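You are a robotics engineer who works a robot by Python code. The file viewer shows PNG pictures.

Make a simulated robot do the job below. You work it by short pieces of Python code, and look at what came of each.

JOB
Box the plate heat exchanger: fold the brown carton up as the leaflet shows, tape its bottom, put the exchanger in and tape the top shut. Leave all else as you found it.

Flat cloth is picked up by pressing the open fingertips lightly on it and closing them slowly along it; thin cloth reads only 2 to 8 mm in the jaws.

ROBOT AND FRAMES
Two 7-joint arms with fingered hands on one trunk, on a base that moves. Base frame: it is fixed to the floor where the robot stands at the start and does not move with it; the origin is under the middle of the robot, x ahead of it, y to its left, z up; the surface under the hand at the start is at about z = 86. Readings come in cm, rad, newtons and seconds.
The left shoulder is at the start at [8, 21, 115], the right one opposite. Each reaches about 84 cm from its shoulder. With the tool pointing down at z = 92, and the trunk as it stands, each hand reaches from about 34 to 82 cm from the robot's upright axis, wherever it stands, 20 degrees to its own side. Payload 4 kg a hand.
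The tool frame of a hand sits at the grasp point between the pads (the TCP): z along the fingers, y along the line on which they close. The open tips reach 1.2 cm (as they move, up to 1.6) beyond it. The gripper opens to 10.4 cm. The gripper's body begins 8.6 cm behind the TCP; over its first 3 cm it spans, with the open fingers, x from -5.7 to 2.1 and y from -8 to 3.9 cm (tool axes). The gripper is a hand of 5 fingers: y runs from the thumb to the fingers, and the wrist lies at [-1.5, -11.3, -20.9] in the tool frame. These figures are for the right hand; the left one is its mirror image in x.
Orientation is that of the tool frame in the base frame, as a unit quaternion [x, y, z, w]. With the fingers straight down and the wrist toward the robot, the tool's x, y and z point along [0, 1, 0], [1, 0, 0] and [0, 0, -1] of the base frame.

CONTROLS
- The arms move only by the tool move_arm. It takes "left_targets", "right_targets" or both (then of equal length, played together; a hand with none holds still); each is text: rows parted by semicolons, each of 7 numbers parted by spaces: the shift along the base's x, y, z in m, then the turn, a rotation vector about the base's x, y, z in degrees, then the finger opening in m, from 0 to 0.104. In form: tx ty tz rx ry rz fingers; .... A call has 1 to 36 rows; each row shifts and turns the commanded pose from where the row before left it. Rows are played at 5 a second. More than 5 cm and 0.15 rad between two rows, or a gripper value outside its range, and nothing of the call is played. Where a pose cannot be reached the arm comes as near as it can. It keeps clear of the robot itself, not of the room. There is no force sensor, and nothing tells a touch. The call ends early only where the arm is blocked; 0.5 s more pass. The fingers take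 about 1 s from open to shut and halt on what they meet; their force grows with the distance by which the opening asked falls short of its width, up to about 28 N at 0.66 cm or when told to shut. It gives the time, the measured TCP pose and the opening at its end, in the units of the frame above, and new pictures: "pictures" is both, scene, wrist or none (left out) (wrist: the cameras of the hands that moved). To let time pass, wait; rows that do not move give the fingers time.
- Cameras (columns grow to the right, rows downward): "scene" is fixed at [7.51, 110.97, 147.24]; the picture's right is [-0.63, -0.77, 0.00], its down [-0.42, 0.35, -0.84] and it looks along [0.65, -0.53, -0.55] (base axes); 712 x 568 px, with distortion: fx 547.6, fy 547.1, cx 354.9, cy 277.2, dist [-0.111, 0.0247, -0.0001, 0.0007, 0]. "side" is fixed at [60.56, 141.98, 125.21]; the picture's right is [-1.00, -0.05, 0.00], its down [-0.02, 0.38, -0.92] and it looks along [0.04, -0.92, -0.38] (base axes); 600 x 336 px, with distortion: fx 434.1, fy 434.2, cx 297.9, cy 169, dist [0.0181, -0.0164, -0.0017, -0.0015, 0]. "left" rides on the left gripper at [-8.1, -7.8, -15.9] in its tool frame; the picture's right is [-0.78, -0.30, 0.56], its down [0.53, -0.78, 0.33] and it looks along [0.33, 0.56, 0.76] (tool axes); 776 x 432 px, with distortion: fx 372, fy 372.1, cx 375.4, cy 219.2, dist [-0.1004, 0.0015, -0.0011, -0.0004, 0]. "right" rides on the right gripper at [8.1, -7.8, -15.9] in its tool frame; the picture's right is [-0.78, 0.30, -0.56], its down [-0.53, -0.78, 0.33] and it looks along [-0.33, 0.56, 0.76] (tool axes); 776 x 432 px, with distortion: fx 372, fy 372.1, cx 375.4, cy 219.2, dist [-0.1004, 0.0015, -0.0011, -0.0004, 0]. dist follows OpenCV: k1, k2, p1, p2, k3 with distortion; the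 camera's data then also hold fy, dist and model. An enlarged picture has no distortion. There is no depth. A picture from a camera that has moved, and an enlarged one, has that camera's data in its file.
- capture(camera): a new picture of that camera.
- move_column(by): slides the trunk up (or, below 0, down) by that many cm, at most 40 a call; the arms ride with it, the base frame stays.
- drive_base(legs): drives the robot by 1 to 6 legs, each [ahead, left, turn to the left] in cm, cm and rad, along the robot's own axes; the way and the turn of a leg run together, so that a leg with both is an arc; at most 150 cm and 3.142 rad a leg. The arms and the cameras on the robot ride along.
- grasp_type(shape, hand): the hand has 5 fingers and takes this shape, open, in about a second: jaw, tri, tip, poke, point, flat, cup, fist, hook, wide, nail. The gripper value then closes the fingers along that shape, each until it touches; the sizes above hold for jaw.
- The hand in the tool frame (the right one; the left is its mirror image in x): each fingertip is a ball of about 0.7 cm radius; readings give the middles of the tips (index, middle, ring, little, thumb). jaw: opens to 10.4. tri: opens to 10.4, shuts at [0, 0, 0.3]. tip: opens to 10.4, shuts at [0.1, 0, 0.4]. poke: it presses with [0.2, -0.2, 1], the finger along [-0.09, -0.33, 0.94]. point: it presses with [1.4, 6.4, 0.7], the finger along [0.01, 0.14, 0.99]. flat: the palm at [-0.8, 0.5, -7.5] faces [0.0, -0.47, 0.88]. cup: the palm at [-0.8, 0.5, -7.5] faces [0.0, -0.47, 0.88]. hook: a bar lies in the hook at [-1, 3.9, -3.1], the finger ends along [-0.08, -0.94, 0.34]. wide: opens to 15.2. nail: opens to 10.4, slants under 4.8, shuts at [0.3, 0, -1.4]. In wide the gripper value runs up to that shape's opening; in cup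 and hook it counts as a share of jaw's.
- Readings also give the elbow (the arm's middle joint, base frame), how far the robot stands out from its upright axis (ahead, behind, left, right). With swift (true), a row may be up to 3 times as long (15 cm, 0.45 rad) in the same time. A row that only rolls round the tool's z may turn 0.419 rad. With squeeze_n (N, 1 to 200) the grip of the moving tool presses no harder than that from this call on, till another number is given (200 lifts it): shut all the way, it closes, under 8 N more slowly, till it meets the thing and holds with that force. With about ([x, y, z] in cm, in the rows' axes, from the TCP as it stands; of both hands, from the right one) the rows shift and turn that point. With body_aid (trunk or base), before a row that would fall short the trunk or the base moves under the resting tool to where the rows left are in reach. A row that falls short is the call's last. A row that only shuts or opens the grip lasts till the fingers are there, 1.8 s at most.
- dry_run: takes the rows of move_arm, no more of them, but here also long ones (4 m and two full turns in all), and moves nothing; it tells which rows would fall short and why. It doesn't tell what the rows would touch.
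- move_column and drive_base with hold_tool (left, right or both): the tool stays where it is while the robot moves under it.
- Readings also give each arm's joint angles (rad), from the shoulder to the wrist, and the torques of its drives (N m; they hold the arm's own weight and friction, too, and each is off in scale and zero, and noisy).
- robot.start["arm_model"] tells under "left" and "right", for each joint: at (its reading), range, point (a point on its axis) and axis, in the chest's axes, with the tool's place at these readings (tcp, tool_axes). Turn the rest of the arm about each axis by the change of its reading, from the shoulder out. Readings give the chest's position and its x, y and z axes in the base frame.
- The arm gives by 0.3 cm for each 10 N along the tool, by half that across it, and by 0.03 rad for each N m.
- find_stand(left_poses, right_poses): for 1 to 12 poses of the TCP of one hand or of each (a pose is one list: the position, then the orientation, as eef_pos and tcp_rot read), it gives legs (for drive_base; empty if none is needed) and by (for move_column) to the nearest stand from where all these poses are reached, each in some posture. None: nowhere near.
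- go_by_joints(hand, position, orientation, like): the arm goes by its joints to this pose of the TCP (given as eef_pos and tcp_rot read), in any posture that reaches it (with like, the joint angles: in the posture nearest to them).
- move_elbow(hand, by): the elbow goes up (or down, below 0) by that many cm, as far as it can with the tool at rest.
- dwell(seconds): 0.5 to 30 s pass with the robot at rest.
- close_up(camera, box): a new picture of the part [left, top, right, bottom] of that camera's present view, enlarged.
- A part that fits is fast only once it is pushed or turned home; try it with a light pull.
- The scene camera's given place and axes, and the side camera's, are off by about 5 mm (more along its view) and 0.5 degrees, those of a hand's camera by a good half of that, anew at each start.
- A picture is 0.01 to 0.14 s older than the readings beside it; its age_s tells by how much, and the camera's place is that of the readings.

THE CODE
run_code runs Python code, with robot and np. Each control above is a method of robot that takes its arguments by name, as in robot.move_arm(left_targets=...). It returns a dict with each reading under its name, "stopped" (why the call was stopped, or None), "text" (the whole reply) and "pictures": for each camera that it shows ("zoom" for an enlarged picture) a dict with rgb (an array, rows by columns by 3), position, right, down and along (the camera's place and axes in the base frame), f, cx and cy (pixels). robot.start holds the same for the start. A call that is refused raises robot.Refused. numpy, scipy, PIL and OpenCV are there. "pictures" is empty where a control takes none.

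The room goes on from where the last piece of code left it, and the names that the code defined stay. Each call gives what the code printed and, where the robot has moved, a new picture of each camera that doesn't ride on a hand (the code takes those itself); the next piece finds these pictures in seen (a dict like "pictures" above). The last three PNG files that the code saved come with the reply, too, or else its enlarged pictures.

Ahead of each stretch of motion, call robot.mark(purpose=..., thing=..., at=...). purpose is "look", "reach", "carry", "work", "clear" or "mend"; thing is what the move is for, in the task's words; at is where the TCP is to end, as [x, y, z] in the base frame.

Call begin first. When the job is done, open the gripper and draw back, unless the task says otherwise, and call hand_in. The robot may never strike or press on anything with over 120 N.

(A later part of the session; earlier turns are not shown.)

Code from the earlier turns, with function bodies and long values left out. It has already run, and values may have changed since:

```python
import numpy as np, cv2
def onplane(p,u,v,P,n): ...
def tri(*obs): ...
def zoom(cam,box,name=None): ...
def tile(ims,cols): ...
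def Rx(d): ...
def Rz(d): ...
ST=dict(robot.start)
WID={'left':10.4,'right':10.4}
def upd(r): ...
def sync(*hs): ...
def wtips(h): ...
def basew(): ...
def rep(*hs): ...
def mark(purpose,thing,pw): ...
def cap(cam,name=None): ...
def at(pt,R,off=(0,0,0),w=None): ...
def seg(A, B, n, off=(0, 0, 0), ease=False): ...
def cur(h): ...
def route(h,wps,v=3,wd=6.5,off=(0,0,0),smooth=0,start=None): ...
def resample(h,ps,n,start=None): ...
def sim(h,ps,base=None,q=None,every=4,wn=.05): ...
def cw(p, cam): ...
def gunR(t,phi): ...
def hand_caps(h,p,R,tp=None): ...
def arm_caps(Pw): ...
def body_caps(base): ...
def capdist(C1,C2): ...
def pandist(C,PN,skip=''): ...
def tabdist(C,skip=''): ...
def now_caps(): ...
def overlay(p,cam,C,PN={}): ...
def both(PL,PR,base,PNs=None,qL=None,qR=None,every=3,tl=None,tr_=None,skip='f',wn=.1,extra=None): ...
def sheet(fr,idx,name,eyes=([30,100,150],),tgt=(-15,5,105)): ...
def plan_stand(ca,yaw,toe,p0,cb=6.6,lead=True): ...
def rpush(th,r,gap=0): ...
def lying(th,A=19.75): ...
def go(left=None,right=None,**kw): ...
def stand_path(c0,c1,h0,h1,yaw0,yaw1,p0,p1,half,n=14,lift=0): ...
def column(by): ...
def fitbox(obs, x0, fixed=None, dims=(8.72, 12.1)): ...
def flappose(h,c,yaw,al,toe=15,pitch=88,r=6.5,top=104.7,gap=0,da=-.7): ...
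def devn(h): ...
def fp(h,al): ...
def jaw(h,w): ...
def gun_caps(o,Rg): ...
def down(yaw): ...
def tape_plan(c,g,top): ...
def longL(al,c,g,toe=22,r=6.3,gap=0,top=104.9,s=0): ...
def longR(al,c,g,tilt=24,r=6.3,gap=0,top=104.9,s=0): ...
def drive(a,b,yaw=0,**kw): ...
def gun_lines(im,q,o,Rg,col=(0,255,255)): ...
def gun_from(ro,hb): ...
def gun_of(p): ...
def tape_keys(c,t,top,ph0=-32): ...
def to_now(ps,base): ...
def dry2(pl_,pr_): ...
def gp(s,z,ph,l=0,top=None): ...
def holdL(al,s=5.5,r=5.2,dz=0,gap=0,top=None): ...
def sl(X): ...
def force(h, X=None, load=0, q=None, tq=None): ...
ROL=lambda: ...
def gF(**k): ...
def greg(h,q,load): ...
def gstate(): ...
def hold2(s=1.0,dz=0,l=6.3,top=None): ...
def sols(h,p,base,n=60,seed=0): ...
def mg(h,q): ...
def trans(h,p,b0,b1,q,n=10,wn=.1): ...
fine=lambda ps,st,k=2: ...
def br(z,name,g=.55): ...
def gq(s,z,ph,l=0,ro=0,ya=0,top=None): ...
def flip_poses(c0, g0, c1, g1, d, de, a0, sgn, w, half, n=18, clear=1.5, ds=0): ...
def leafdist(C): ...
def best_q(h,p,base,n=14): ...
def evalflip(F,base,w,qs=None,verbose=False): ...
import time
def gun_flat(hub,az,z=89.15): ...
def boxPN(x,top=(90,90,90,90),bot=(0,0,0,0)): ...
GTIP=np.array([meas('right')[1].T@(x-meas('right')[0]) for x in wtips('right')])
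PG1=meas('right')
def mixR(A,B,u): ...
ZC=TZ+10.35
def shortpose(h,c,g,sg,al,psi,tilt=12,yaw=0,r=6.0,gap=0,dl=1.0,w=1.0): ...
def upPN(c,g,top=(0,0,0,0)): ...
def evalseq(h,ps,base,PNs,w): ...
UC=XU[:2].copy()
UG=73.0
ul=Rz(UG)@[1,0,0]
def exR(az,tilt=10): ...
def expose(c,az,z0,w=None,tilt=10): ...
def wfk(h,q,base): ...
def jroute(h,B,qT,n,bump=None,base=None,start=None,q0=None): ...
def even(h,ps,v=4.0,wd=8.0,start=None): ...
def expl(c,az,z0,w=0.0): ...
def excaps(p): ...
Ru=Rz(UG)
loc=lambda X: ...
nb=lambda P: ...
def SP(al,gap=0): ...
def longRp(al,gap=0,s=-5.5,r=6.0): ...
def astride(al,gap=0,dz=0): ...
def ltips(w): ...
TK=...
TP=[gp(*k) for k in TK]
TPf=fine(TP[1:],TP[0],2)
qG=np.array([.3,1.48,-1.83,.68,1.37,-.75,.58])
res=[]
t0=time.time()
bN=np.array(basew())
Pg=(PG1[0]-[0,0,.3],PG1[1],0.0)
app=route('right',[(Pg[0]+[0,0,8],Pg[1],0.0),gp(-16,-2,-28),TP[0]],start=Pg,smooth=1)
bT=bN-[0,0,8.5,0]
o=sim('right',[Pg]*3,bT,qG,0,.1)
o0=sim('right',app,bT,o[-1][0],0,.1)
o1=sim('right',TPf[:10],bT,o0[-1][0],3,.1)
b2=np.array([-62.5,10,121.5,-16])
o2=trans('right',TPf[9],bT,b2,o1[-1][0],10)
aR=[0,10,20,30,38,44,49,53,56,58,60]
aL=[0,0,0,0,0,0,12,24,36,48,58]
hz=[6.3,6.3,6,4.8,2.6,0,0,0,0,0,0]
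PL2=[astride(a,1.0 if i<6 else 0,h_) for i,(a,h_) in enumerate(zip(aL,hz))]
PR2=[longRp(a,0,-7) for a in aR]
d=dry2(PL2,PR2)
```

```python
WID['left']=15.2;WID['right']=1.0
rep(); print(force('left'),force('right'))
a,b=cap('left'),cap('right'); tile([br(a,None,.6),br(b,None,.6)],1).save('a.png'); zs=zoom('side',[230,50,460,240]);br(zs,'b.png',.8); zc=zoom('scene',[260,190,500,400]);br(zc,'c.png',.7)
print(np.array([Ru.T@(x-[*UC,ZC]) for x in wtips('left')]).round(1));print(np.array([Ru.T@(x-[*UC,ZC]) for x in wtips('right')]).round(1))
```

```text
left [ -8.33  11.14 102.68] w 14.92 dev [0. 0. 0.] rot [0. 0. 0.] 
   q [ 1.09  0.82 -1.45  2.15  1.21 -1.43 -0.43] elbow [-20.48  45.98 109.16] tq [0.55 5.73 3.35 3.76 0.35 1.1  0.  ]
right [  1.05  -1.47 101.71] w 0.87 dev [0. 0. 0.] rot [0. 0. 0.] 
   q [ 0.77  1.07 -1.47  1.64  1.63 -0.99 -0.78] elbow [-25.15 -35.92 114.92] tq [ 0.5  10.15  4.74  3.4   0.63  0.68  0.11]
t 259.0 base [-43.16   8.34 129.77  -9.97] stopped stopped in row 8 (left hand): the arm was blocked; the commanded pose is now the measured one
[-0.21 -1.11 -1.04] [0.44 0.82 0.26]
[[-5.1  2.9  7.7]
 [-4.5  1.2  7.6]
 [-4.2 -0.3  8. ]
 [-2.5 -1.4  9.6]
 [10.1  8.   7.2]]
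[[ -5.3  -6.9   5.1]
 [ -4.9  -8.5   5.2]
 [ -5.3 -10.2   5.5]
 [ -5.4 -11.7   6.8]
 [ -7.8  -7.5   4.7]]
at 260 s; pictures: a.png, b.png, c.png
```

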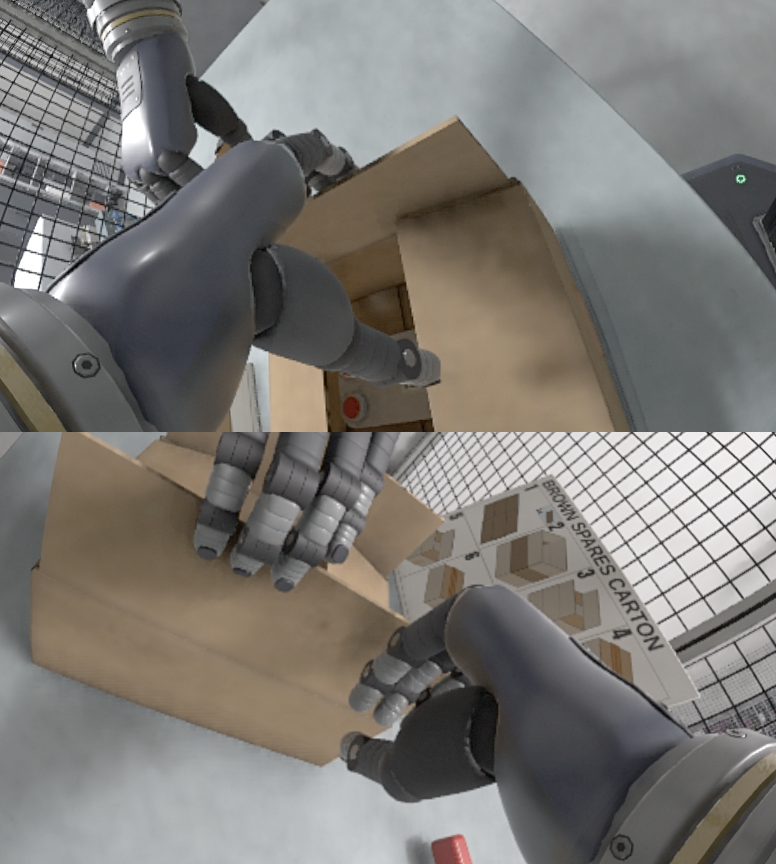

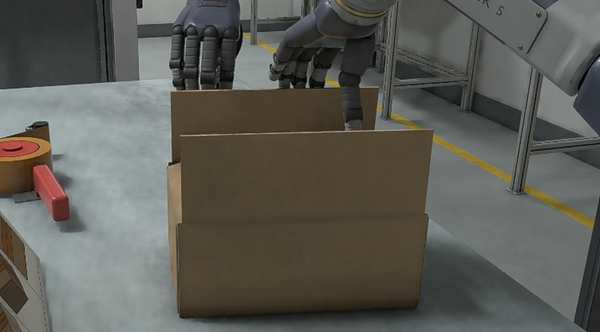

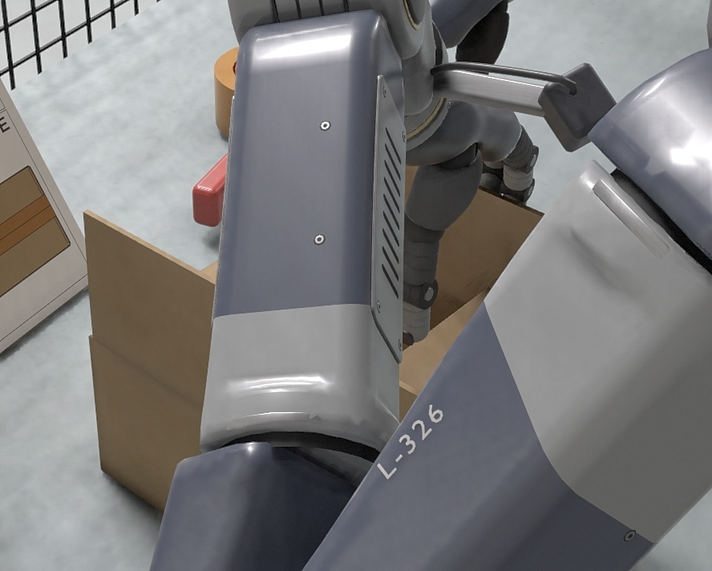

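```python
ql=cw(a,'left');qr=cw(b,'right');qs=cw(zs,'side');qc=cw(zc,'scene')
XU=fitbox([(qs,180,317,(1,-1,0)),(qs,418,307,(1,1,0)),(qs,177,224,(1,-1,10.2)),(qs,428,214,(1,1,10.2)),(qc,90,335,(1,-1,10.2)),(qc,101,469,(1,-1,0)),(qr,33,230,(-1,1,0)),(qr,32,136,(-1,1,10.2)),(qr,323,333,(-1,-1,0)),(ql,521,181,(-1,1,10.2))],[-3,11,86.1,0,0,83,2],fixed=[3,4])
R2=Rz(XU[5]);lc=lambda X:R2.T@(np.array(X)-[XU[0],XU[1],ZC])
for nm,ob in dict(Lfar=[(qs,181,135),(qc,84,211),(qr,444,88)],Rnear=[(qs,378,87),(ql,457,117)],Rfar=[(qs,171,92),(qr,408,190)]).items():
    X,e=tri(*ob);print(nm,lc(X),e)
print(np.array([lc(x) for x in wtips('left')]).round(1));print(np.array([lc(x) for x in wtips('right')]).round(1))
```

```text
fit [-3.36 12.24 86.14  0.    0.   82.06  1.13] res 0.35
Lfar [  8.59 -11.44   8.46] [0.06 0.11 0.11]
Rnear [-8.   11.33  8.41] [0.01 0.01]
Rfar [ -5.58 -10.04   7.57] [2.25 2.25]
[[-9.9  3.7  7.7]
 [-9.6  2.   7.6]
 [-9.6  0.4  8. ]
 [-8.1 -0.9  9.6]
 [ 5.9  6.4  7.2]]
[[-11.6  -5.9   5.1]
 [-11.6  -7.6   5.2]
 [-12.2  -9.2   5.5]
 [-12.5 -10.6   6.8]
 [-14.2  -6.1   4.7]]
at 260 s; pictures: none, as the robot has not moved
```

```python
def longp(h,c,g,al,gap=0,s=-5.5,r=5.7,tl=None):
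    t=Rz(g)@[0,1,0];y=Rz(g)@[1,0,0]*(1 if h=='right' else -1);a=np.radians(al);up=np.array([0,0,1.])
    R=np.c_[np.cross(y,-up),y,-up]@Rx(np.interp(al,[0,85],[-26,-12]) if tl is None else tl)
    d=up*np.cos(a)+y*np.sin(a);n=-y*np.cos(a)+up*np.sin(a);cr=np.array([c[0],c[1],ZC])-y*8.55+t*s
    T=jaw(h,1)@R.T;of=(jaw(h,1)[0]+jaw(h,1)[1])/2;lift=max(0,(R@of)@n-(T@n).min())
    return at(cr+d*r+n*(.85+gap+lift),R,of,1.0)
CT=UC-ul[:2]*.5
Lq=longp('left',XU,XU[5],0,1.5);Rq=longp('right',CT,UG,0,.3);cl=cur('left')
PL1=route('left',[(cl[0]+[0,0,3.5],cl[1],15.2,2),(np.r_[cl[0][:2]+[2,4],108.5],mixR(cl[1],Lq[1],.3),8),(Lq[0]+[-1,-1,7.5],mixR(cl[1],Lq[1],.9),1.0),(Lq[0]+[0,0,4],Lq[1],1.0),Lq],v=3.4,wd=7,smooth=1)
PR1=resample('right',route('right',[Rq],v=2),5);PR1+=[Rq]*(len(PL1)-5)
PNn=upPN(XU,XU[5],(4,0,77,77))
fr,oL,oR=both(PL1,PR1,basew(),nb(PNn),every=1,tl=lambda i:ltips(PL1[i][2]),tr_=jaw('right',1),skip='')
PL2=seg(Lq,longp('left',CT,UG,0,0),5)+[longp('left',CT,UG,al) for al in(10,20,30,40,50,60,70,78,84)]
PR2=[Rq]*5+[longp('right',CT,UG,al) for al in(5,17,30,40,50,60,70,78,84)]
print();fr2,oL2,oR2=both(PL2,PR2,basew(),{},oL[-1][0],oR[-1][0],every=2,tl=jaw('left',1),tr_=jaw('right',1))
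print(min(leafdist(hand_caps('left',*p[:2],jaw('left',1))+arm_caps(o[3])) for p,o in zip(PL1+PL2,oL+oL2)))
print(dry2(PL1+PL2,PR1+PR2))
```

```text
0 L 0.41(j4) R 0.92(j4) LR (3.8, 'ff') body (15.0, 'cb') tab (14.2, 'f') boxL [('t0', (1.0, 'f'))] boxR [('t0', (2.3, 'f'))]
1 L 0.41(j4) R 0.90(j4) LR (4.8, 'ff') body (14.5, 'cb') tab (14.2, 'f') boxL [('t1', (1.8, 'f'))] boxR [('t0', (3.3, 'f'))]
2 L 0.44(j4) R 0.89(j4) LR (7.5, 'ff') body (14.9, 'cb') tab (14.2, 'f') boxL [('t1', (1.7, 'f'))] boxR [('t0', (4.4, 'f'))]
3 L 0.50(j4) R 0.86(j1) LR (11.7, 'ff') body (16.7, 'cb') tab (14.2, 'f') boxL [('t1', (1.8, 'f'))] boxR [('t0', (5.5, 'f'))]
4 L 0.55(j6) R 0.80(j1) LR (15.3, 'ff') body (19.5, 'cb') tab (14.2, 'f') boxL [('t1', (1.7, 'f'))] boxR [('t0', (6.6, 'f'))]
5 L 0.51(j6) R 0.80(j1) LR (18.0, 'ff') body (23.0, 'cb') tab (14.2, 'f') boxL [('t1', (2.1, 'f'))] boxR [('t0', (6.6, 'f'))]
6 L 0.46(j6) R 0.81(j1) LR (20.8, 'ff') body (26.4, 'cb') tab (14.2, 'f') boxL [('t1', (3.0, 'f'))] boxR [('t0', (6.6, 'f'))]
7 L 0.42(j6) R 0.81(j1) LR (23.0, 'ff') body (26.7, 'ab') tab (14.2, 'f') boxL [('t1', (3.3, 'f'))] boxR [('t0', (6.6, 'f'))]
8 L 0.39(j6) R 0.81(j1) LR (23.8, 'ff') body (26.7, 'ab') tab (14.2, 'f') boxL [('t1', (2.5, 'f'))] boxR [('t0', (6.6, 'f'))]
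9 L 0.39(j6) R 0.81(j6) LR (23.9, 'ff') body (26.7, 'ab') tab (14.2, 'f') boxL [('t1', (1.6, 'f'))] boxR [('t0', (6.6, 'f'))]
10 L 0.39(j6) R 0.80(j6) LR (23.9, 'ff') body (26.7, 'ab') tab (14.2, 'f') boxL [('t1', (1.2, 'f'))] boxR [('t0', (6.6, 'f'))]
11 L 0.40(j6) R 0.79(j6) LR (23.8, 'ff') body (26.7, 'ab') tab (14.2, 'f') boxL [('t1', (0.8, 'f'))] boxR [('t0', (6.6, 'f'))]

0 L 0.42(j6) R 0.78(j6) LR (22.1, 'ff') body (26.7, 'ab') tab (14.2, 'f') boxL [] boxR []
2 L 0.44(j6) R 0.77(j6) LR (18.8, 'ff') body (26.6, 'ab') tab (14.2, 'f') boxL [] boxR []
4 L 0.46(j6) R 0.76(j6) LR (15.5, 'ff') body (26.6, 'ab') tab (14.2, 'f') boxL [] boxR []
6 L 0.52(j6) R 0.80(j6) LR (11.1, 'ff') body (26.5, 'ab') tab (14.3, 'f') boxL [] boxR []
8 L 0.57(j6) R 0.85(j6) LR (6.6, 'ff') body (26.5, 'ab') tab (13.7, 'f') boxL [] boxR []
10 L 0.62(j6) R 0.87(j6) LR (3.1, 'ff') body (26.6, 'ab') tab (12.5, 'f') boxL [] boxR []
12 L 0.65(j6) R 0.88(j6) LR (0.9, 'ff') body (26.7, 'ab') tab (11.1, 'f') boxL [] boxR []
13 L 0.66(j6) R 0.88(j6) LR (0.4, 'ff') body (26.7, 'ab') tab (10.7, 'f') boxL [] boxR []
(19.4, 'a')
every row is in reach
at 260 s; pictures: scene, side
```

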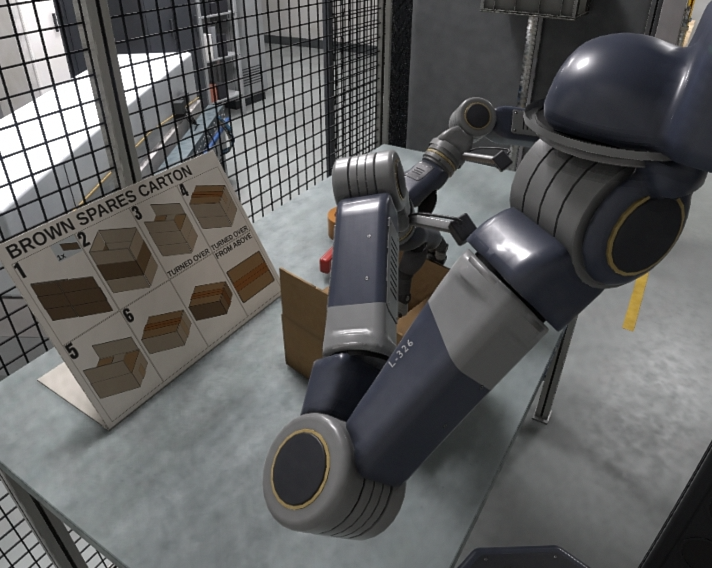

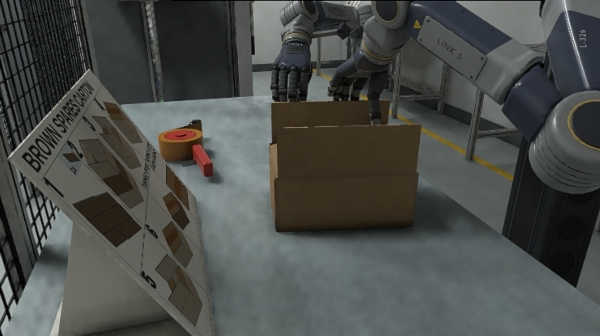

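```python
zs2=zoom('side',[230,50,460,240]); tile([overlay(zs,'side',[],nb(PNn)),overlay(zs2,'side',[],nb(PNn))],1).save('b.png')
print(np.abs(zs2['rgb'].astype(float)-zs['rgb']).mean())
```

```text
0.8006726907630523
at 260 s; pictures: b.png
```

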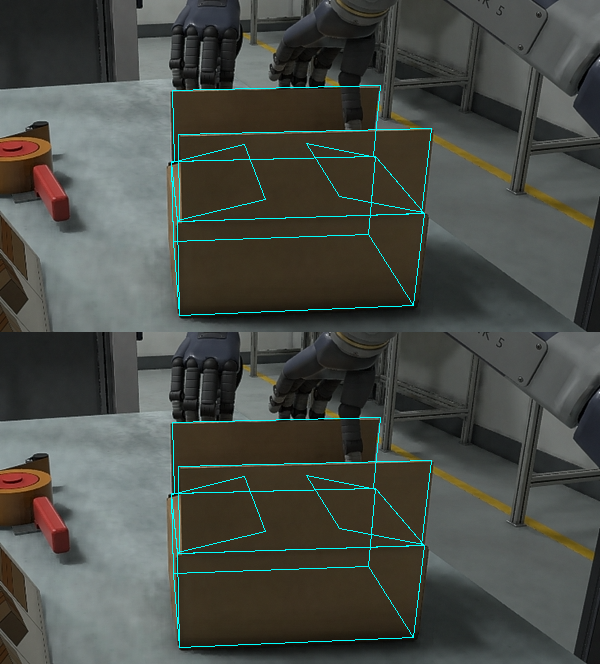

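```python
mark('mend','carton: slide it back between both hands',PL2[6][0])
go(left=PL1+PL2[:7],right=PR1+PR2[:7]); rep(); print(force('left'),force('right'))
a,b=cap('left'),cap('right'); zs=zoom('side',[220,50,450,240]);zc=zoom('scene',[260,190,500,400])
PT=nb(upPN(CT,UG,(18,18,77,77)))
tile([br(a,None,.6),br(b,None,.6)],1).save('a.png'); overlay(zs,'side',[],PT).save('b.png')
```

```text
left [  3.6   14.1  102.52] w 0.69 dev [0.35 0.87 0.52] rot [-1.5   0.35  1.43] 
   q [ 0.9   0.86 -1.1   1.35  1.82 -1.58 -1.36] elbow [-16.79  43.57 109.62] tq [-16.8    2.65  -0.82   9.9    5.54   2.38   0.11]
right [ -2.13  -4.68 102.41] w 0.61 dev [-0.23 -1.07  0.37] rot [ 0.69 -0.54 -1.11] 
   q [ 1.04  0.89 -1.48  1.71  1.76 -1.04 -1.02] elbow [-33.3  -36.68 111.04] tq [-9.95  1.51  0.55  8.45  2.8   2.75 -0.08]
t 264.2 base [-43.55   8.36 130.03 -10.09] stopped None
[ 6.97 36.09  3.44] [-10.91 -28.75   7.76]
at 264 s; pictures: scene, side, a.png, b.png
```

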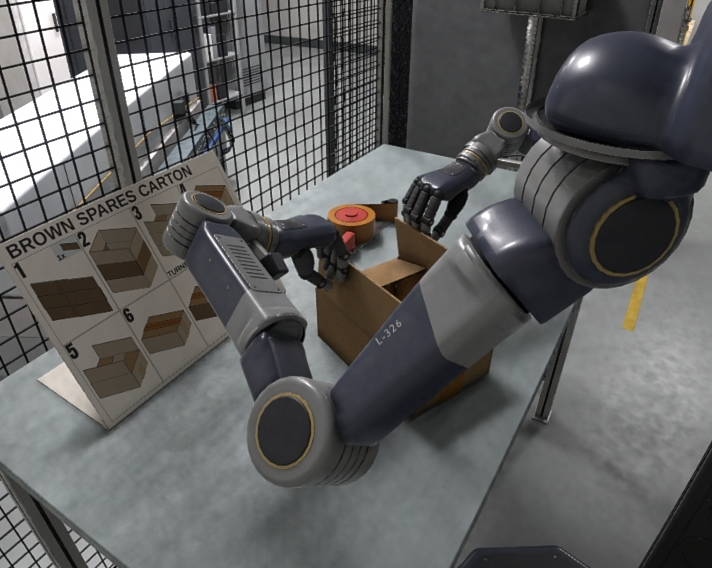

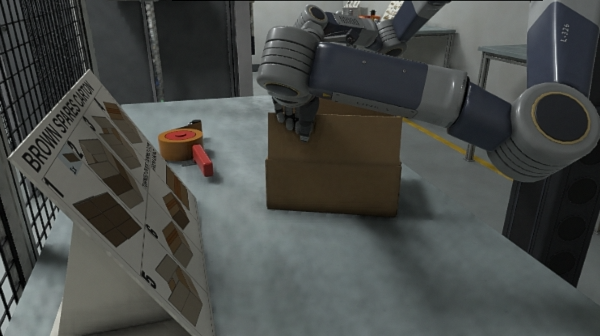

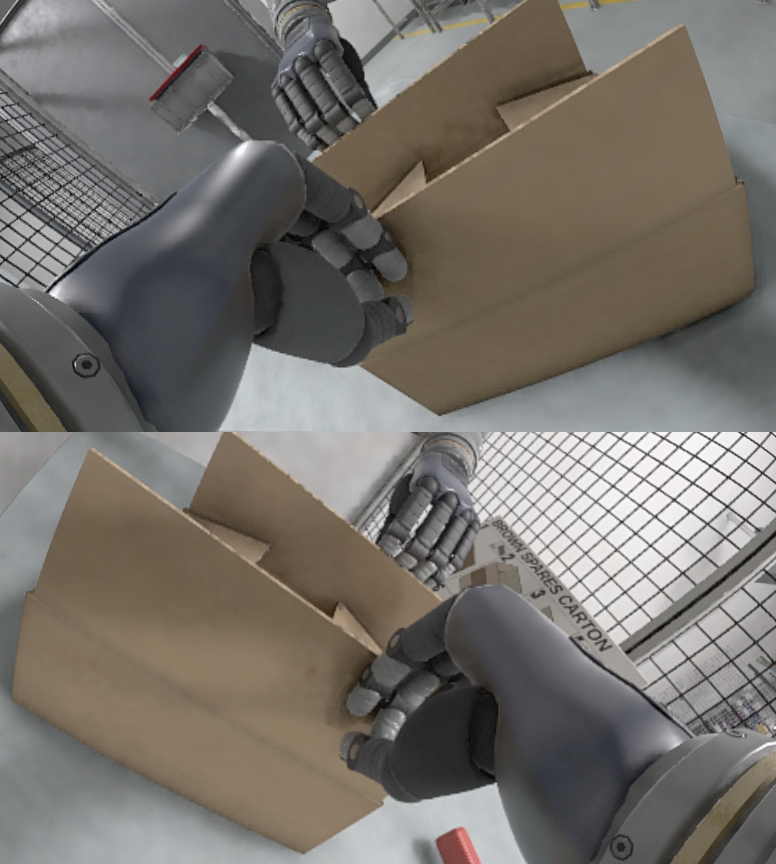

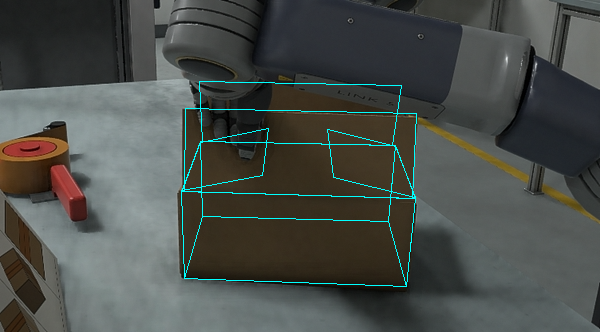

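```python
ql=cw(a,'left');qr=cw(b,'right');qs=cw(zs,'side')
XU=fitbox([(ql,755,286,(1,1,0)),(ql,741,182,(1,1,10.2)),(ql,439,414,(1,-1,0)),(qr,13,266,(-1,1,0)),(qr,29,161,(-1,1,10.2)),(qr,305,421,(-1,-1,0)),(qr,383,369,(-1,-1,10.2)),(qs,181,277,(1,-1,0)),(qs,178,191,(1,-1,10.2)),(qs,413,198,(1,1,10.2))],[-4,6.5,86.1,0,0,73,2],fixed=[3,4])
UC=XU[:2].copy();UG=float(XU[5]);ut=Rz(UG)@[0,1,0];ul=Rz(UG)@[1,0,0];Ru=Rz(UG)
def pressR(z,w=9.6): return (np.array([*UC,ZC+z])-ul*2.0,down(UG-90+15),w)
Pa=pressR(5.5);cr_=cur('right');Ro=longp('right',UC,UG,0,1.5)
PR1=route('right',[(Ro[0],cr_[1],1.0,1.7),(Ro[0]+[0,0,5.5],mixR(cr_[1],Pa[1],.2),1.0),(Pa[0]+[0,0,6.5]-ul*4,mixR(cr_[1],Pa[1],.7),5),(Pa[0]+[0,0,4],Pa[1],9.6),Pa],v=3.5,wd=7.5,smooth=1)
Lo=longp('left',UC,UG,0,.9);PL1=seg(cur('left'),Lo,2);PL1+=[Lo]*(len(PR1)-2)
PNn=upPN(UC,UG,(2,2,70,70))
fr,oL,oR=both(PL1,PR1,basew(),nb(PNn),every=1,tl=jaw('left',1),tr_=lambda i:jaw('right',PR1[i][2]),skip='')
d=dry2(PL1,PR1);print(d)
```

```text
fit [-4.53  6.59 86.18  0.    0.   69.9  -0.42] res 0.41
0 L 0.39(j6) R 0.85(j1) LR (13.6, 'ff') body (26.8, 'ab') tab (14.2, 'f') boxL [('t1', (-0.8, 'f'))] boxR [('t0', (-0.9, 'f'))]
1 L 0.35(j6) R 0.81(j1) LR (16.2, 'ff') body (26.7, 'ab') tab (14.2, 'f') boxL [('t1', (0.5, 'f'))] boxR [('t0', (-0.3, 'f'))]
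2 L 0.36(j6) R 0.77(j1) LR (17.1, 'ff') body (26.2, 'cb') tab (14.2, 'f') boxL [('t1', (0.5, 'f'))] boxR [('t0', (0.7, 'f'))]
3 L 0.37(j6) R 0.75(j1) LR (17.4, 'ff') body (24.5, 'cb') tab (14.2, 'f') boxL [('t1', (0.5, 'f'))] boxR [('t0', (1.3, 'f'))]
4 L 0.37(j6) R 0.69(j4) LR (17.7, 'ff') body (22.5, 'cb') tab (14.2, 'f') boxL [('t1', (0.5, 'f'))] boxR [('t0', (1.8, 'f'))]
5 L 0.38(j6) R 0.61(j4) LR (17.7, 'ff') body (20.6, 'cb') tab (14.2, 'f') boxL [('t1', (0.5, 'f'))] boxR [('t0', (2.2, 'f'))]
6 L 0.38(j6) R 0.53(j4) LR (16.9, 'ff') body (19.0, 'cb') tab (14.2, 'f') boxL [('t1', (0.5, 'f'))] boxR [('t0', (2.1, 'f'))]
7 L 0.39(j6) R 0.45(j4) LR (15.9, 'ff') body (17.7, 'cb') tab (14.2, 'f') boxL [('t1', (0.5, 'f'))] boxR [('t0', (2.0, 'f'))]
8 L 0.39(j6) R 0.39(j4) LR (14.9, 'ff') body (16.6, 'cb') tab (14.2, 'f') boxL [('t1', (0.5, 'f'))] boxR [('t0', (2.1, 'f'))]
9 L 0.39(j6) R 0.34(j4) LR (13.9, 'ff') body (15.8, 'ab') tab (14.2, 'f') boxL [('t1', (0.5, 'f'))] boxR [('t0', (2.0, 'f'))]
10 L 0.39(j6) R 0.32(j4) LR (12.9, 'ff') body (14.1, 'ab') tab (14.2, 'f') boxL [('t1', (0.5, 'f'))] boxR [('t0', (1.7, 'f'))]
11 L 0.40(j6) R 0.33(j4) LR (11.9, 'ff') body (13.0, 'ab') tab (14.2, 'f') boxL [('t1', (0.5, 'f'))] boxR [('t0', (1.6, 'f'))]
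12 L 0.40(j6) R 0.37(j4) LR (10.7, 'ff') body (12.6, 'ab') tab (14.2, 'f') boxL [('t1', (0.5, 'f'))] boxR [('t0', (1.6, 'f'))]
13 L 0.40(j6) R 0.30(j6) LR (9.6, 'ff') body (12.7, 'ab') tab (14.2, 'f') boxL [('t1', (0.5, 'f'))] boxR [('t0', (1.9, 'f'))]
14 L 0.40(j6) R 0.23(j6) LR (8.6, 'ff') body (12.9, 'ab') tab (14.2, 'f') boxL [('t1', (0.5, 'f'))] boxR [('t0', (2.7, 'f'))]
15 L 0.40(j6) R 0.20(j6) LR (8.0, 'ff') body (13.3, 'ab') tab (14.2, 'f') boxL [('t1', (0.5, 'f'))] boxR [('t0', (3.3, 'f'))]
16 L 0.40(j6) R 0.24(j6) LR (7.8, 'ff') body (14.0, 'ab') tab (14.2, 'f') boxL [('t1', (0.5, 'f'))] boxR [('t0', (2.7, 'f'))]
17 L 0.40(j6) R 0.29(j6) LR (7.7, 'ff') body (14.8, 'ab') tab (14.2, 'f') boxL [('t1', (0.5, 'f'))] boxR [('t2', (1.7, 'f'))]
every row is in reach
at 264 s; pictures: scene, side
```

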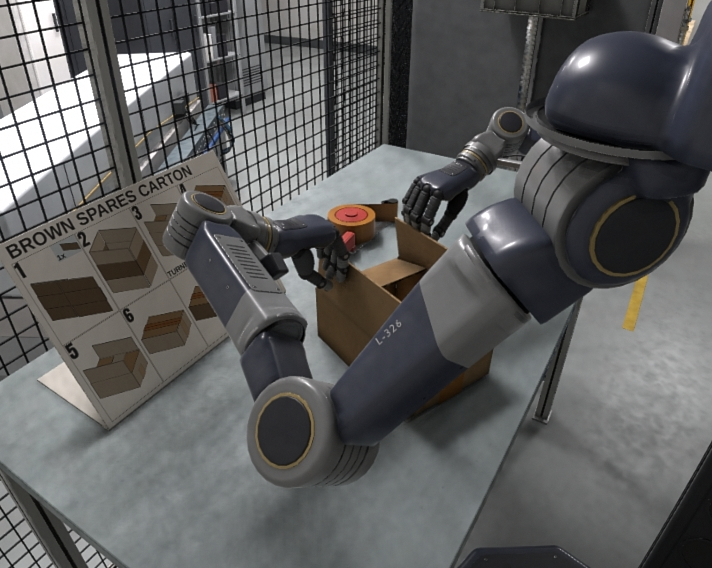

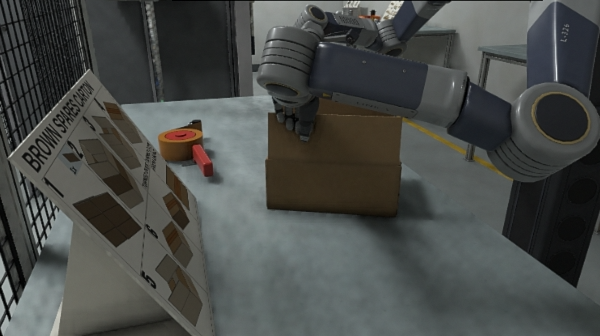

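```python
mark('mend','carton: hold the short flaps down so the long ones can fold',Pa[0])
go(left=PL1,right=PR1); rep(); print(force('left'),force('right'))
a,b=cap('left'),cap('right'); zs=zoom('side',[220,50,450,240])
tile([overlay(a,'left',[],nb(PNn)),overlay(b,'right',[],nb(PNn))],1).save('a.png'); overlay(zs,'side',[],nb(PNn)).save('b.png')
```

```text
left [  4.29  15.38 102.27] w 0.94 dev [-0.08 -0.25  0.29] rot [-0.44  0.58  0.07] 
   q [ 0.86  0.9  -1.09  1.22  1.9  -1.66 -1.47] elbow [-15.89  43.59 110.68] tq [-0.33  9.44  3.7   3.98  1.48  0.27 -0.04]
right [ -5.2    4.87 101.97] w 9.32 dev [0.02 0.16 0.02] rot [0.31 0.35 0.36] 
   q [ 0.18  1.03 -1.51  1.97  0.43 -1.8   1.46] elbow [-15.91 -24.54 114.51] tq [-0.24  9.62  4.01  3.14 -0.71  0.08  0.01]
t 269.0 base [-43.25   8.27 130.02 -10.09] stopped None
[-0.24  0.27  0.45] [0.1  0.17 0.29]
at 269 s; pictures: scene, side, a.png, b.png
```

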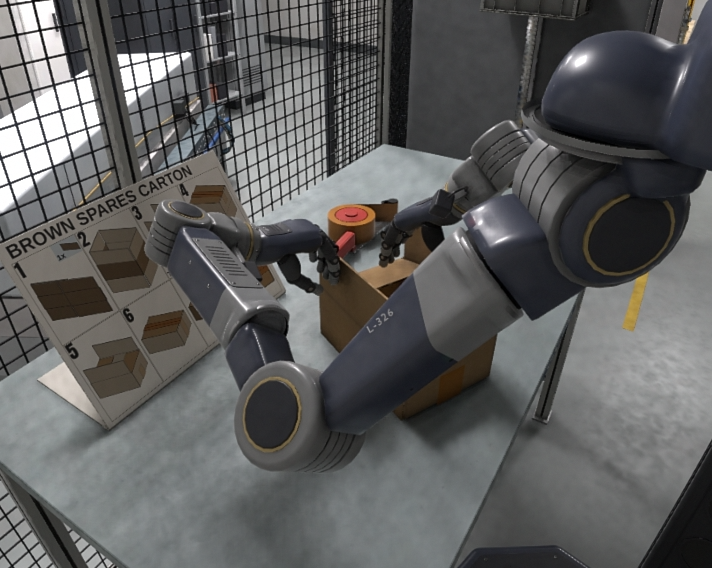

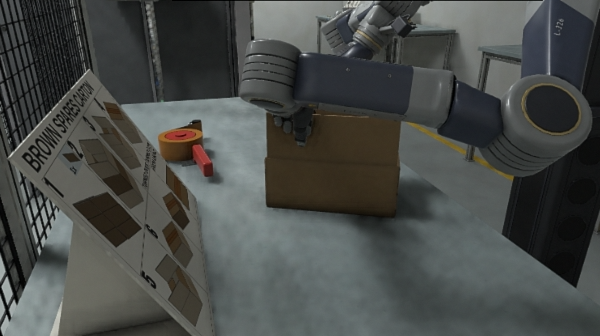

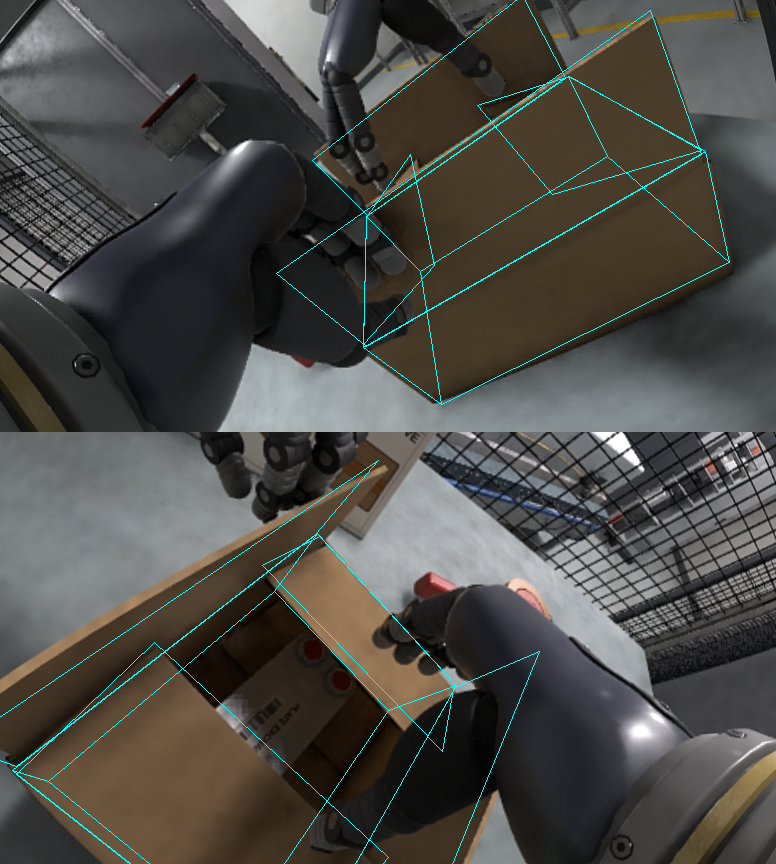

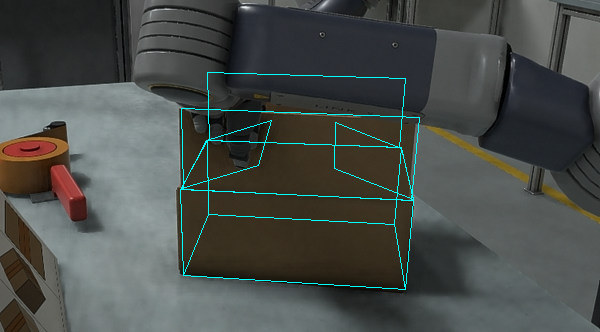

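```python
sync()
Pp=pressR(.1);Lo=cur('left')
PR=seg(cur('right'),Pp,4)+[Pp]*4
PL=[Lo]*3+[longp('left',UC,UG,al) for al in(0,10,20,30,40)]
PNs=[nb(upPN(UC,UG,(0,al,99,99))) for al in(0,0,0,0,10,20,30,40)]
fr,oL,oR=both(PL,PR,basew(),PNs,every=7,tl=jaw('left',1),tr_=jaw('right',9.6),skip='')
print(pandist(hand_caps('right',*Pp[:2],jaw('right',9.6)),{'t1':upPN(UC,UG,(0,50,99,99))['t1']}))
mark('work','carton: fold the left long flap over the short ones',PL[-1][0])
go(left=PL,right=PR); rep(); print(force('left'),force('right'))
a,b=cap('left'),cap('right'); zs=zoom('side',[220,50,450,240])
tile([overlay(a,'left',[],PNs[-1]),overlay(b,'right',[],PNs[-1])],1).save('a.png'); overlay(zs,'side',[],PNs[-1]).save('b.png')
```

```text
0 L 0.35(j6) R 0.25(j6) LR (7.6, 'ff') body (15.2, 'ab') tab (13.3, 'f') boxL [('t1', (0.1, 'f'))] boxR [('t0', (2.7, 'p'))]
7 L 0.52(j6) R 0.36(j6) LR (3.9, 'fp') body (17.3, 'ab') tab (9.3, 'f') boxL [('t1', (-0.0, 'f'))] boxR [('t2', (-0.2, 'f'))]
{'t1': (1.2, 'f')}
left [  2.74  11.32 101.33] w 0.87 dev [-0.01  0.15 -0.01] rot [-0.64 -0.27  0.41] 
   q [ 0.82  0.88 -1.14  1.38  1.77 -1.55 -1.34] elbow [-15.16  42.67 110.36] tq [-1.91  7.36  2.26  4.89  1.62 -0.26 -0.01]
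right [-5.32  4.64 96.61] w 9.33 dev [-0.11 -0.07  0.06] rot [-0.32  0.06 -0.21] 
   q [ 0.25  0.94 -1.67  1.92  0.29 -1.68  1.5 ] elbow [-18.03 -25.6  112.73] tq [-0.8   8.94  3.73  3.9  -0.64  0.27  0.03]
t 271.1 base [-43.28   8.36 130.07 -10.09] stopped None
[3.87 2.16 2.64] [ 0.12 -0.9   0.85]
at 271 s; pictures: scene, side, a.png, b.png
```

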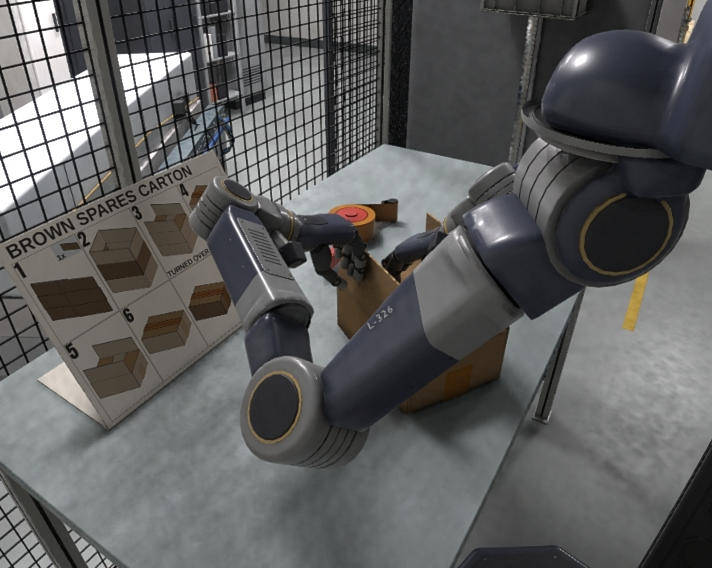

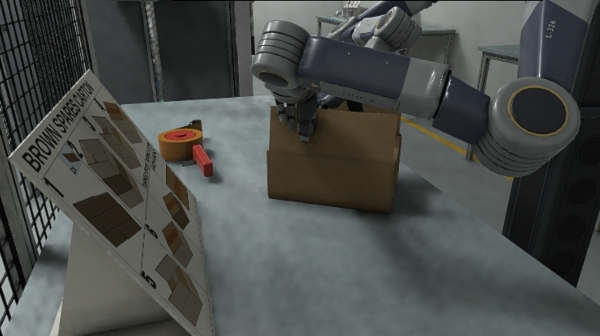

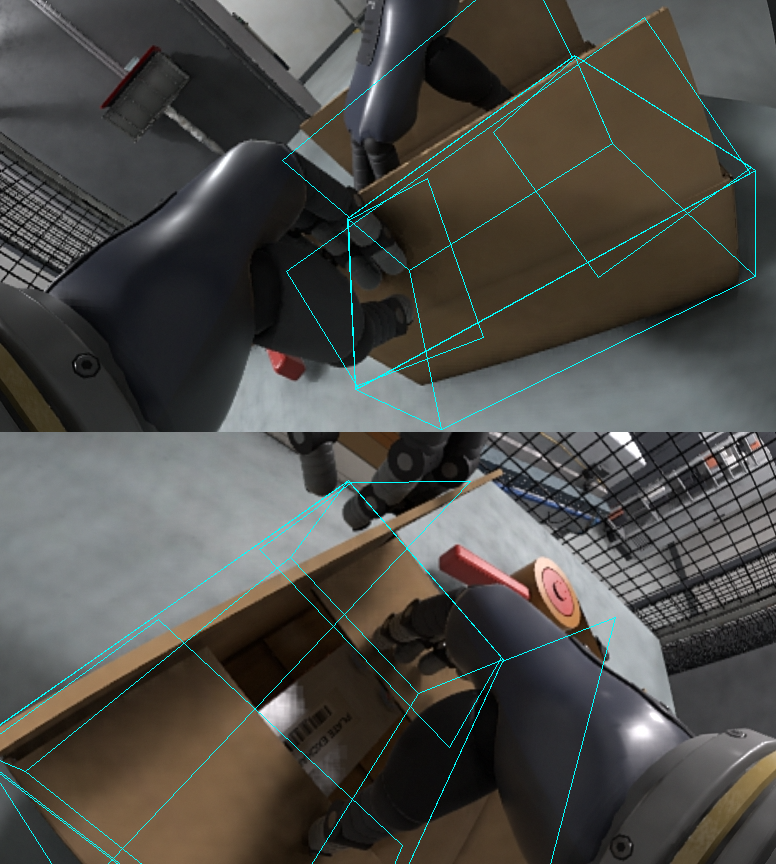

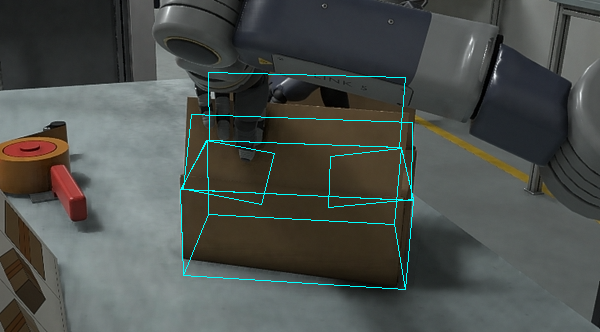

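```python
zc=zoom('scene',[300,210,530,420]);br(zc,'c.png',.7);br(zs,'b.png',.7);tile([br(a,None,.6),br(b,None,.6)],1).save('a.png')
```

```text
at 271 s; pictures: c.png, b.png, a.png
```

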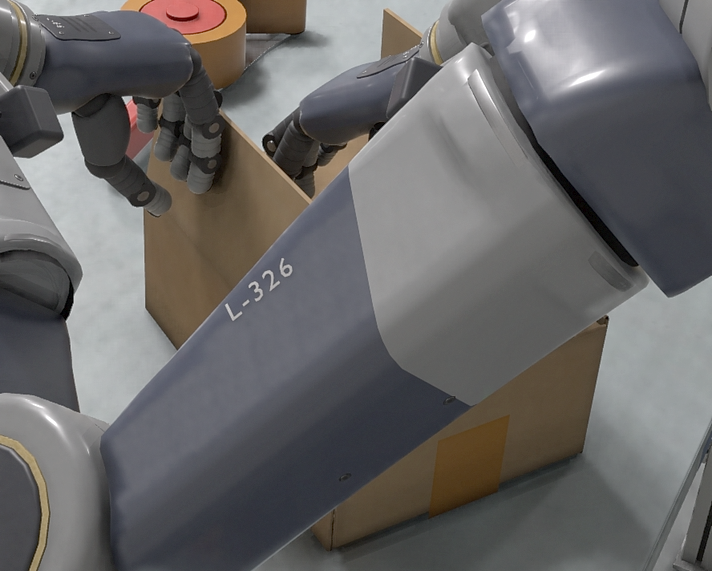

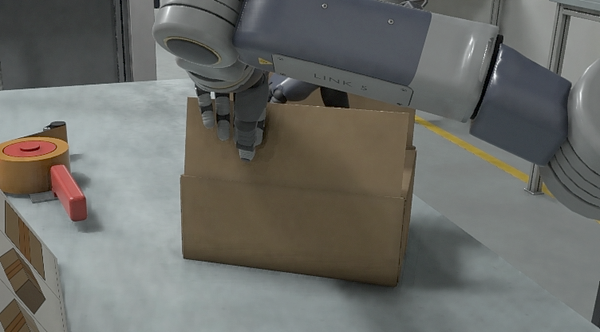

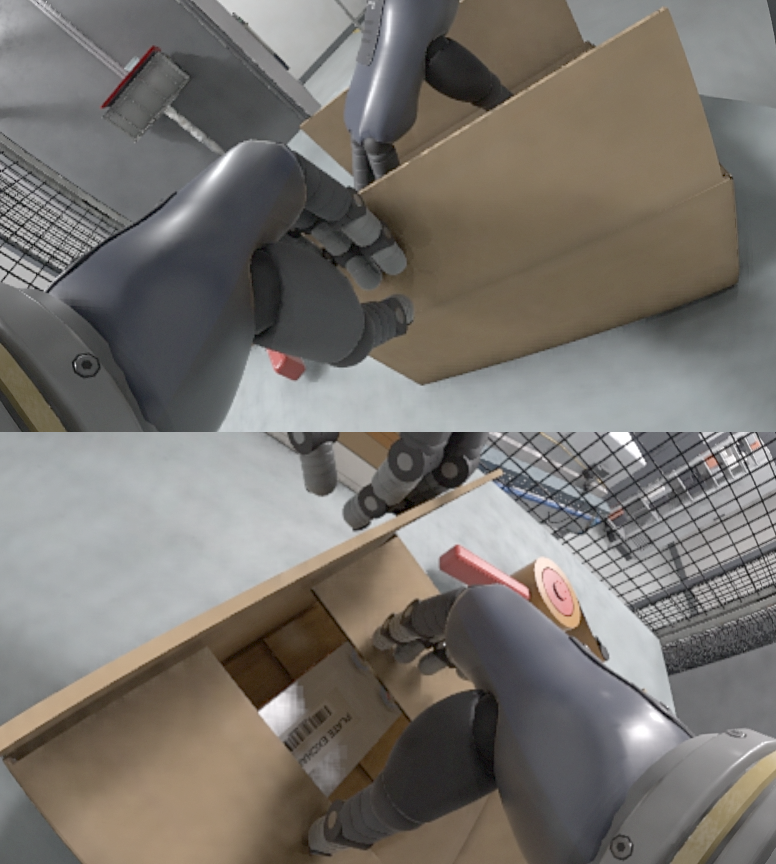

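```python
ql=cw(a,'left');qr=cw(b,'right');qs=cw(zs,'side');qc=cw(zc,'scene')
XU=fitbox([(ql,739,283,(1,1,0)),(ql,731,177,(1,1,10.2)),(ql,421,384,(1,-1,0)),(qs,184,258,(1,-1,0)),(qs,180,177,(1,-1,10.2)),(qs,397,286,(1,1,0)),(qs,405,197,(1,1,10.2)),(qc,331,549,(1,1,0)),(qc,583,453,(-1,1,0)),(qc,607,320,(-1,1,10.2)),(qc,146,306,(1,-1,0))],[-5,4.5,86.1,0,0,63,2],fixed=[3,4])
R2=Rz(XU[5]);lc=lambda X:R2.T@(np.array(X)-[XU[0],XU[1],ZC])
for nm,ob in dict(Lfar=[(qs,187,97),(qr,501,40)],Lnear=[(qs,408,113),(ql,667,8)],Rfar=[(qc,384,9),(ql,301,124)]).items():
    X,e=tri(*ob);print(nm,lc(X),e)
for nm,u,v in(('near short tip',208,215),('far short tip',312,157)):print(nm,lc(onplane(qr,u,v,np.array([XU[0],XU[1],ZC])+R2@[8.2,0,0],R2[:,0])))
print(np.array([lc(x) for x in wtips('left')]).round(1));print(np.array([lc(x) for x in wtips('right')]).round(1))
upd(robot.dwell(seconds=.5)) if False else None
print(force('left',[0,1.2,.4]))
```

```text
fit [-5.87  4.32 86.25  0.    0.   61.05 -0.22] res 0.32
Lfar [  6.82 -11.75   8.13] [0.11 0.11]
Lnear [ 7.33 11.53  8.44] [0.01 0.01]
Rfar [ -8.4  -11.59   8.67] [0.06 0.06]
near short tip [ 8.2   3.31 -1.91]
far short tip [ 8.2  -4.45 -2.53]
[[ 8.9 -3.7  4.9]
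 [ 9.2 -5.4  4.9]
 [ 9.6 -7.   5.3]
 [10.  -8.4  6.5]
 [11.4 -3.9  4.1]]
[[ 3.3 -5.1 -0.2]
 [ 1.7 -5.9 -0.1]
 [ 0.2 -6.5  0.1]
 [-1.2 -7.   2. ]
 [-1.9  4.8 -0. ]]
[3.87 2.19 2.53]
at 271 s; pictures: none, as the robot has not moved
```

```python
UC=XU[:2].copy();UG=float(XU[5]);ut=Rz(UG)@[0,1,0];ul=Rz(UG)@[1,0,0];Ru=Rz(UG)
Pp=pressR(.1,10.0);Pp=(Pp[0]-ul*.5,Pp[1],Pp[2])
LP=lambda al,gap=0,r=7.6:longp('left',UC,UG,al,gap,-.3,r)
PL=route('left',[LP(3,.2,6.5),LP(2,0)],v=2.2)+[LP(al) for al in(8,15,22,28)]
PR=seg(cur('right'),Pp,4);PR+=[Pp]*(len(PL)-4)
PNs=nb(upPN(UC,UG,(0,28,102,102)))
fr,oL,oR=both(PL+[LP(50)],PR+[Pp],basew(),nb(upPN(UC,UG,(0,50,102,102))),every=2,tl=jaw('left',1),tr_=jaw('right',10),skip='')
print(pandist(hand_caps('right',*Pp[:2],jaw('right',10)),{k:v for k,v in upPN(UC,UG,(0,50,99,99)).items() if k in('t0','t1')}))
print([(Ru.T@(Pp[0]+Pp[1]@x-[*UC,ZC])).round(1) for x in jaw('right',10)])
d=dry2(PL,PR);print(d)
if d.startswith('every'):
    go(left=PL,right=PR); rep(); print(force('left'),force('right'))
    a,b=cap('left'),cap('right'); zs=zoom('side',[220,50,450,240])
    tile([overlay(a,'left',[],PNs),overlay(b,'right',[],PNs)],1).save('a.png'); overlay(zs,'side',[],PNs).save('b.png')
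```

```text
0 L 0.41(j6) R 0.31(j6) LR (5.0, 'fp') body (17.0, 'ab') tab (9.3, 'f') boxL [('t1', (3.6, 'f'))] boxR [('t1', (-1.0, 'f'))]
2 L 0.33(j6) R 0.25(j6) LR (7.3, 'fp') body (16.3, 'ab') tab (9.3, 'f') boxL [('t1', (4.6, 'f'))] boxR [('t2', (0.1, 'f'))]
4 L 0.37(j6) R 0.22(j6) LR (7.6, 'fp') body (16.0, 'ab') tab (9.3, 'f') boxL [('t1', (4.8, 'f'))] boxR [('t2', (0.1, 'f'))]
6 L 0.44(j6) R 0.22(j6) LR (5.6, 'fp') body (16.0, 'ab') tab (9.3, 'f') boxL [('t1', (3.4, 'f'))] boxR [('t2', (0.1, 'f'))]
8 L 0.54(j6) R 0.22(j6) LR (1.6, 'fp') body (16.0, 'ab') tab (9.3, 'f') boxL [('t1', (-0.1, 'f'))] boxR [('t2', (0.1, 'f'))]
{'t0': (0.7, 'p'), 't1': (1.7, 'f')}
[array([-0.4, -5.4, -0.2]), array([-2.1, -5.8, -0.3]), array([-3.7, -6.3,  0.1]), array([-5.2, -6.4,  2. ]), array([-4. ,  5.6, -0.1])]
every row is in reach
left [ -2.59  10.72 103.67] w 0.85 dev [-0.15  0.3   0.18] rot [-0.37 -0.11  0.21] 
   q [ 0.85  0.87 -1.18  1.51  1.83 -1.63 -1.32] elbow [-15.87  42.91 110.17] tq [-2.34  7.7   2.52  3.98  1.2   0.98  0.03]
right [-7.2   2.06 96.78] w 9.38 dev [-0.12 -0.08  0.23] rot [-0.47  0.12 -0.29] 
   q [ 0.29  0.89 -1.68  1.98  0.24 -1.82  1.6 ] elbow [-19.16 -25.86 111.35] tq [-0.34  7.64  3.06  3.57 -0.34 -0.12  0.  ]
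t 273.2 base [-43.41   8.49 130.11 -10.09] stopped None
[0.49 4.63 3.75] [0.68 0.18 2.53]
at 273 s; pictures: scene, side, a.png, b.png
```

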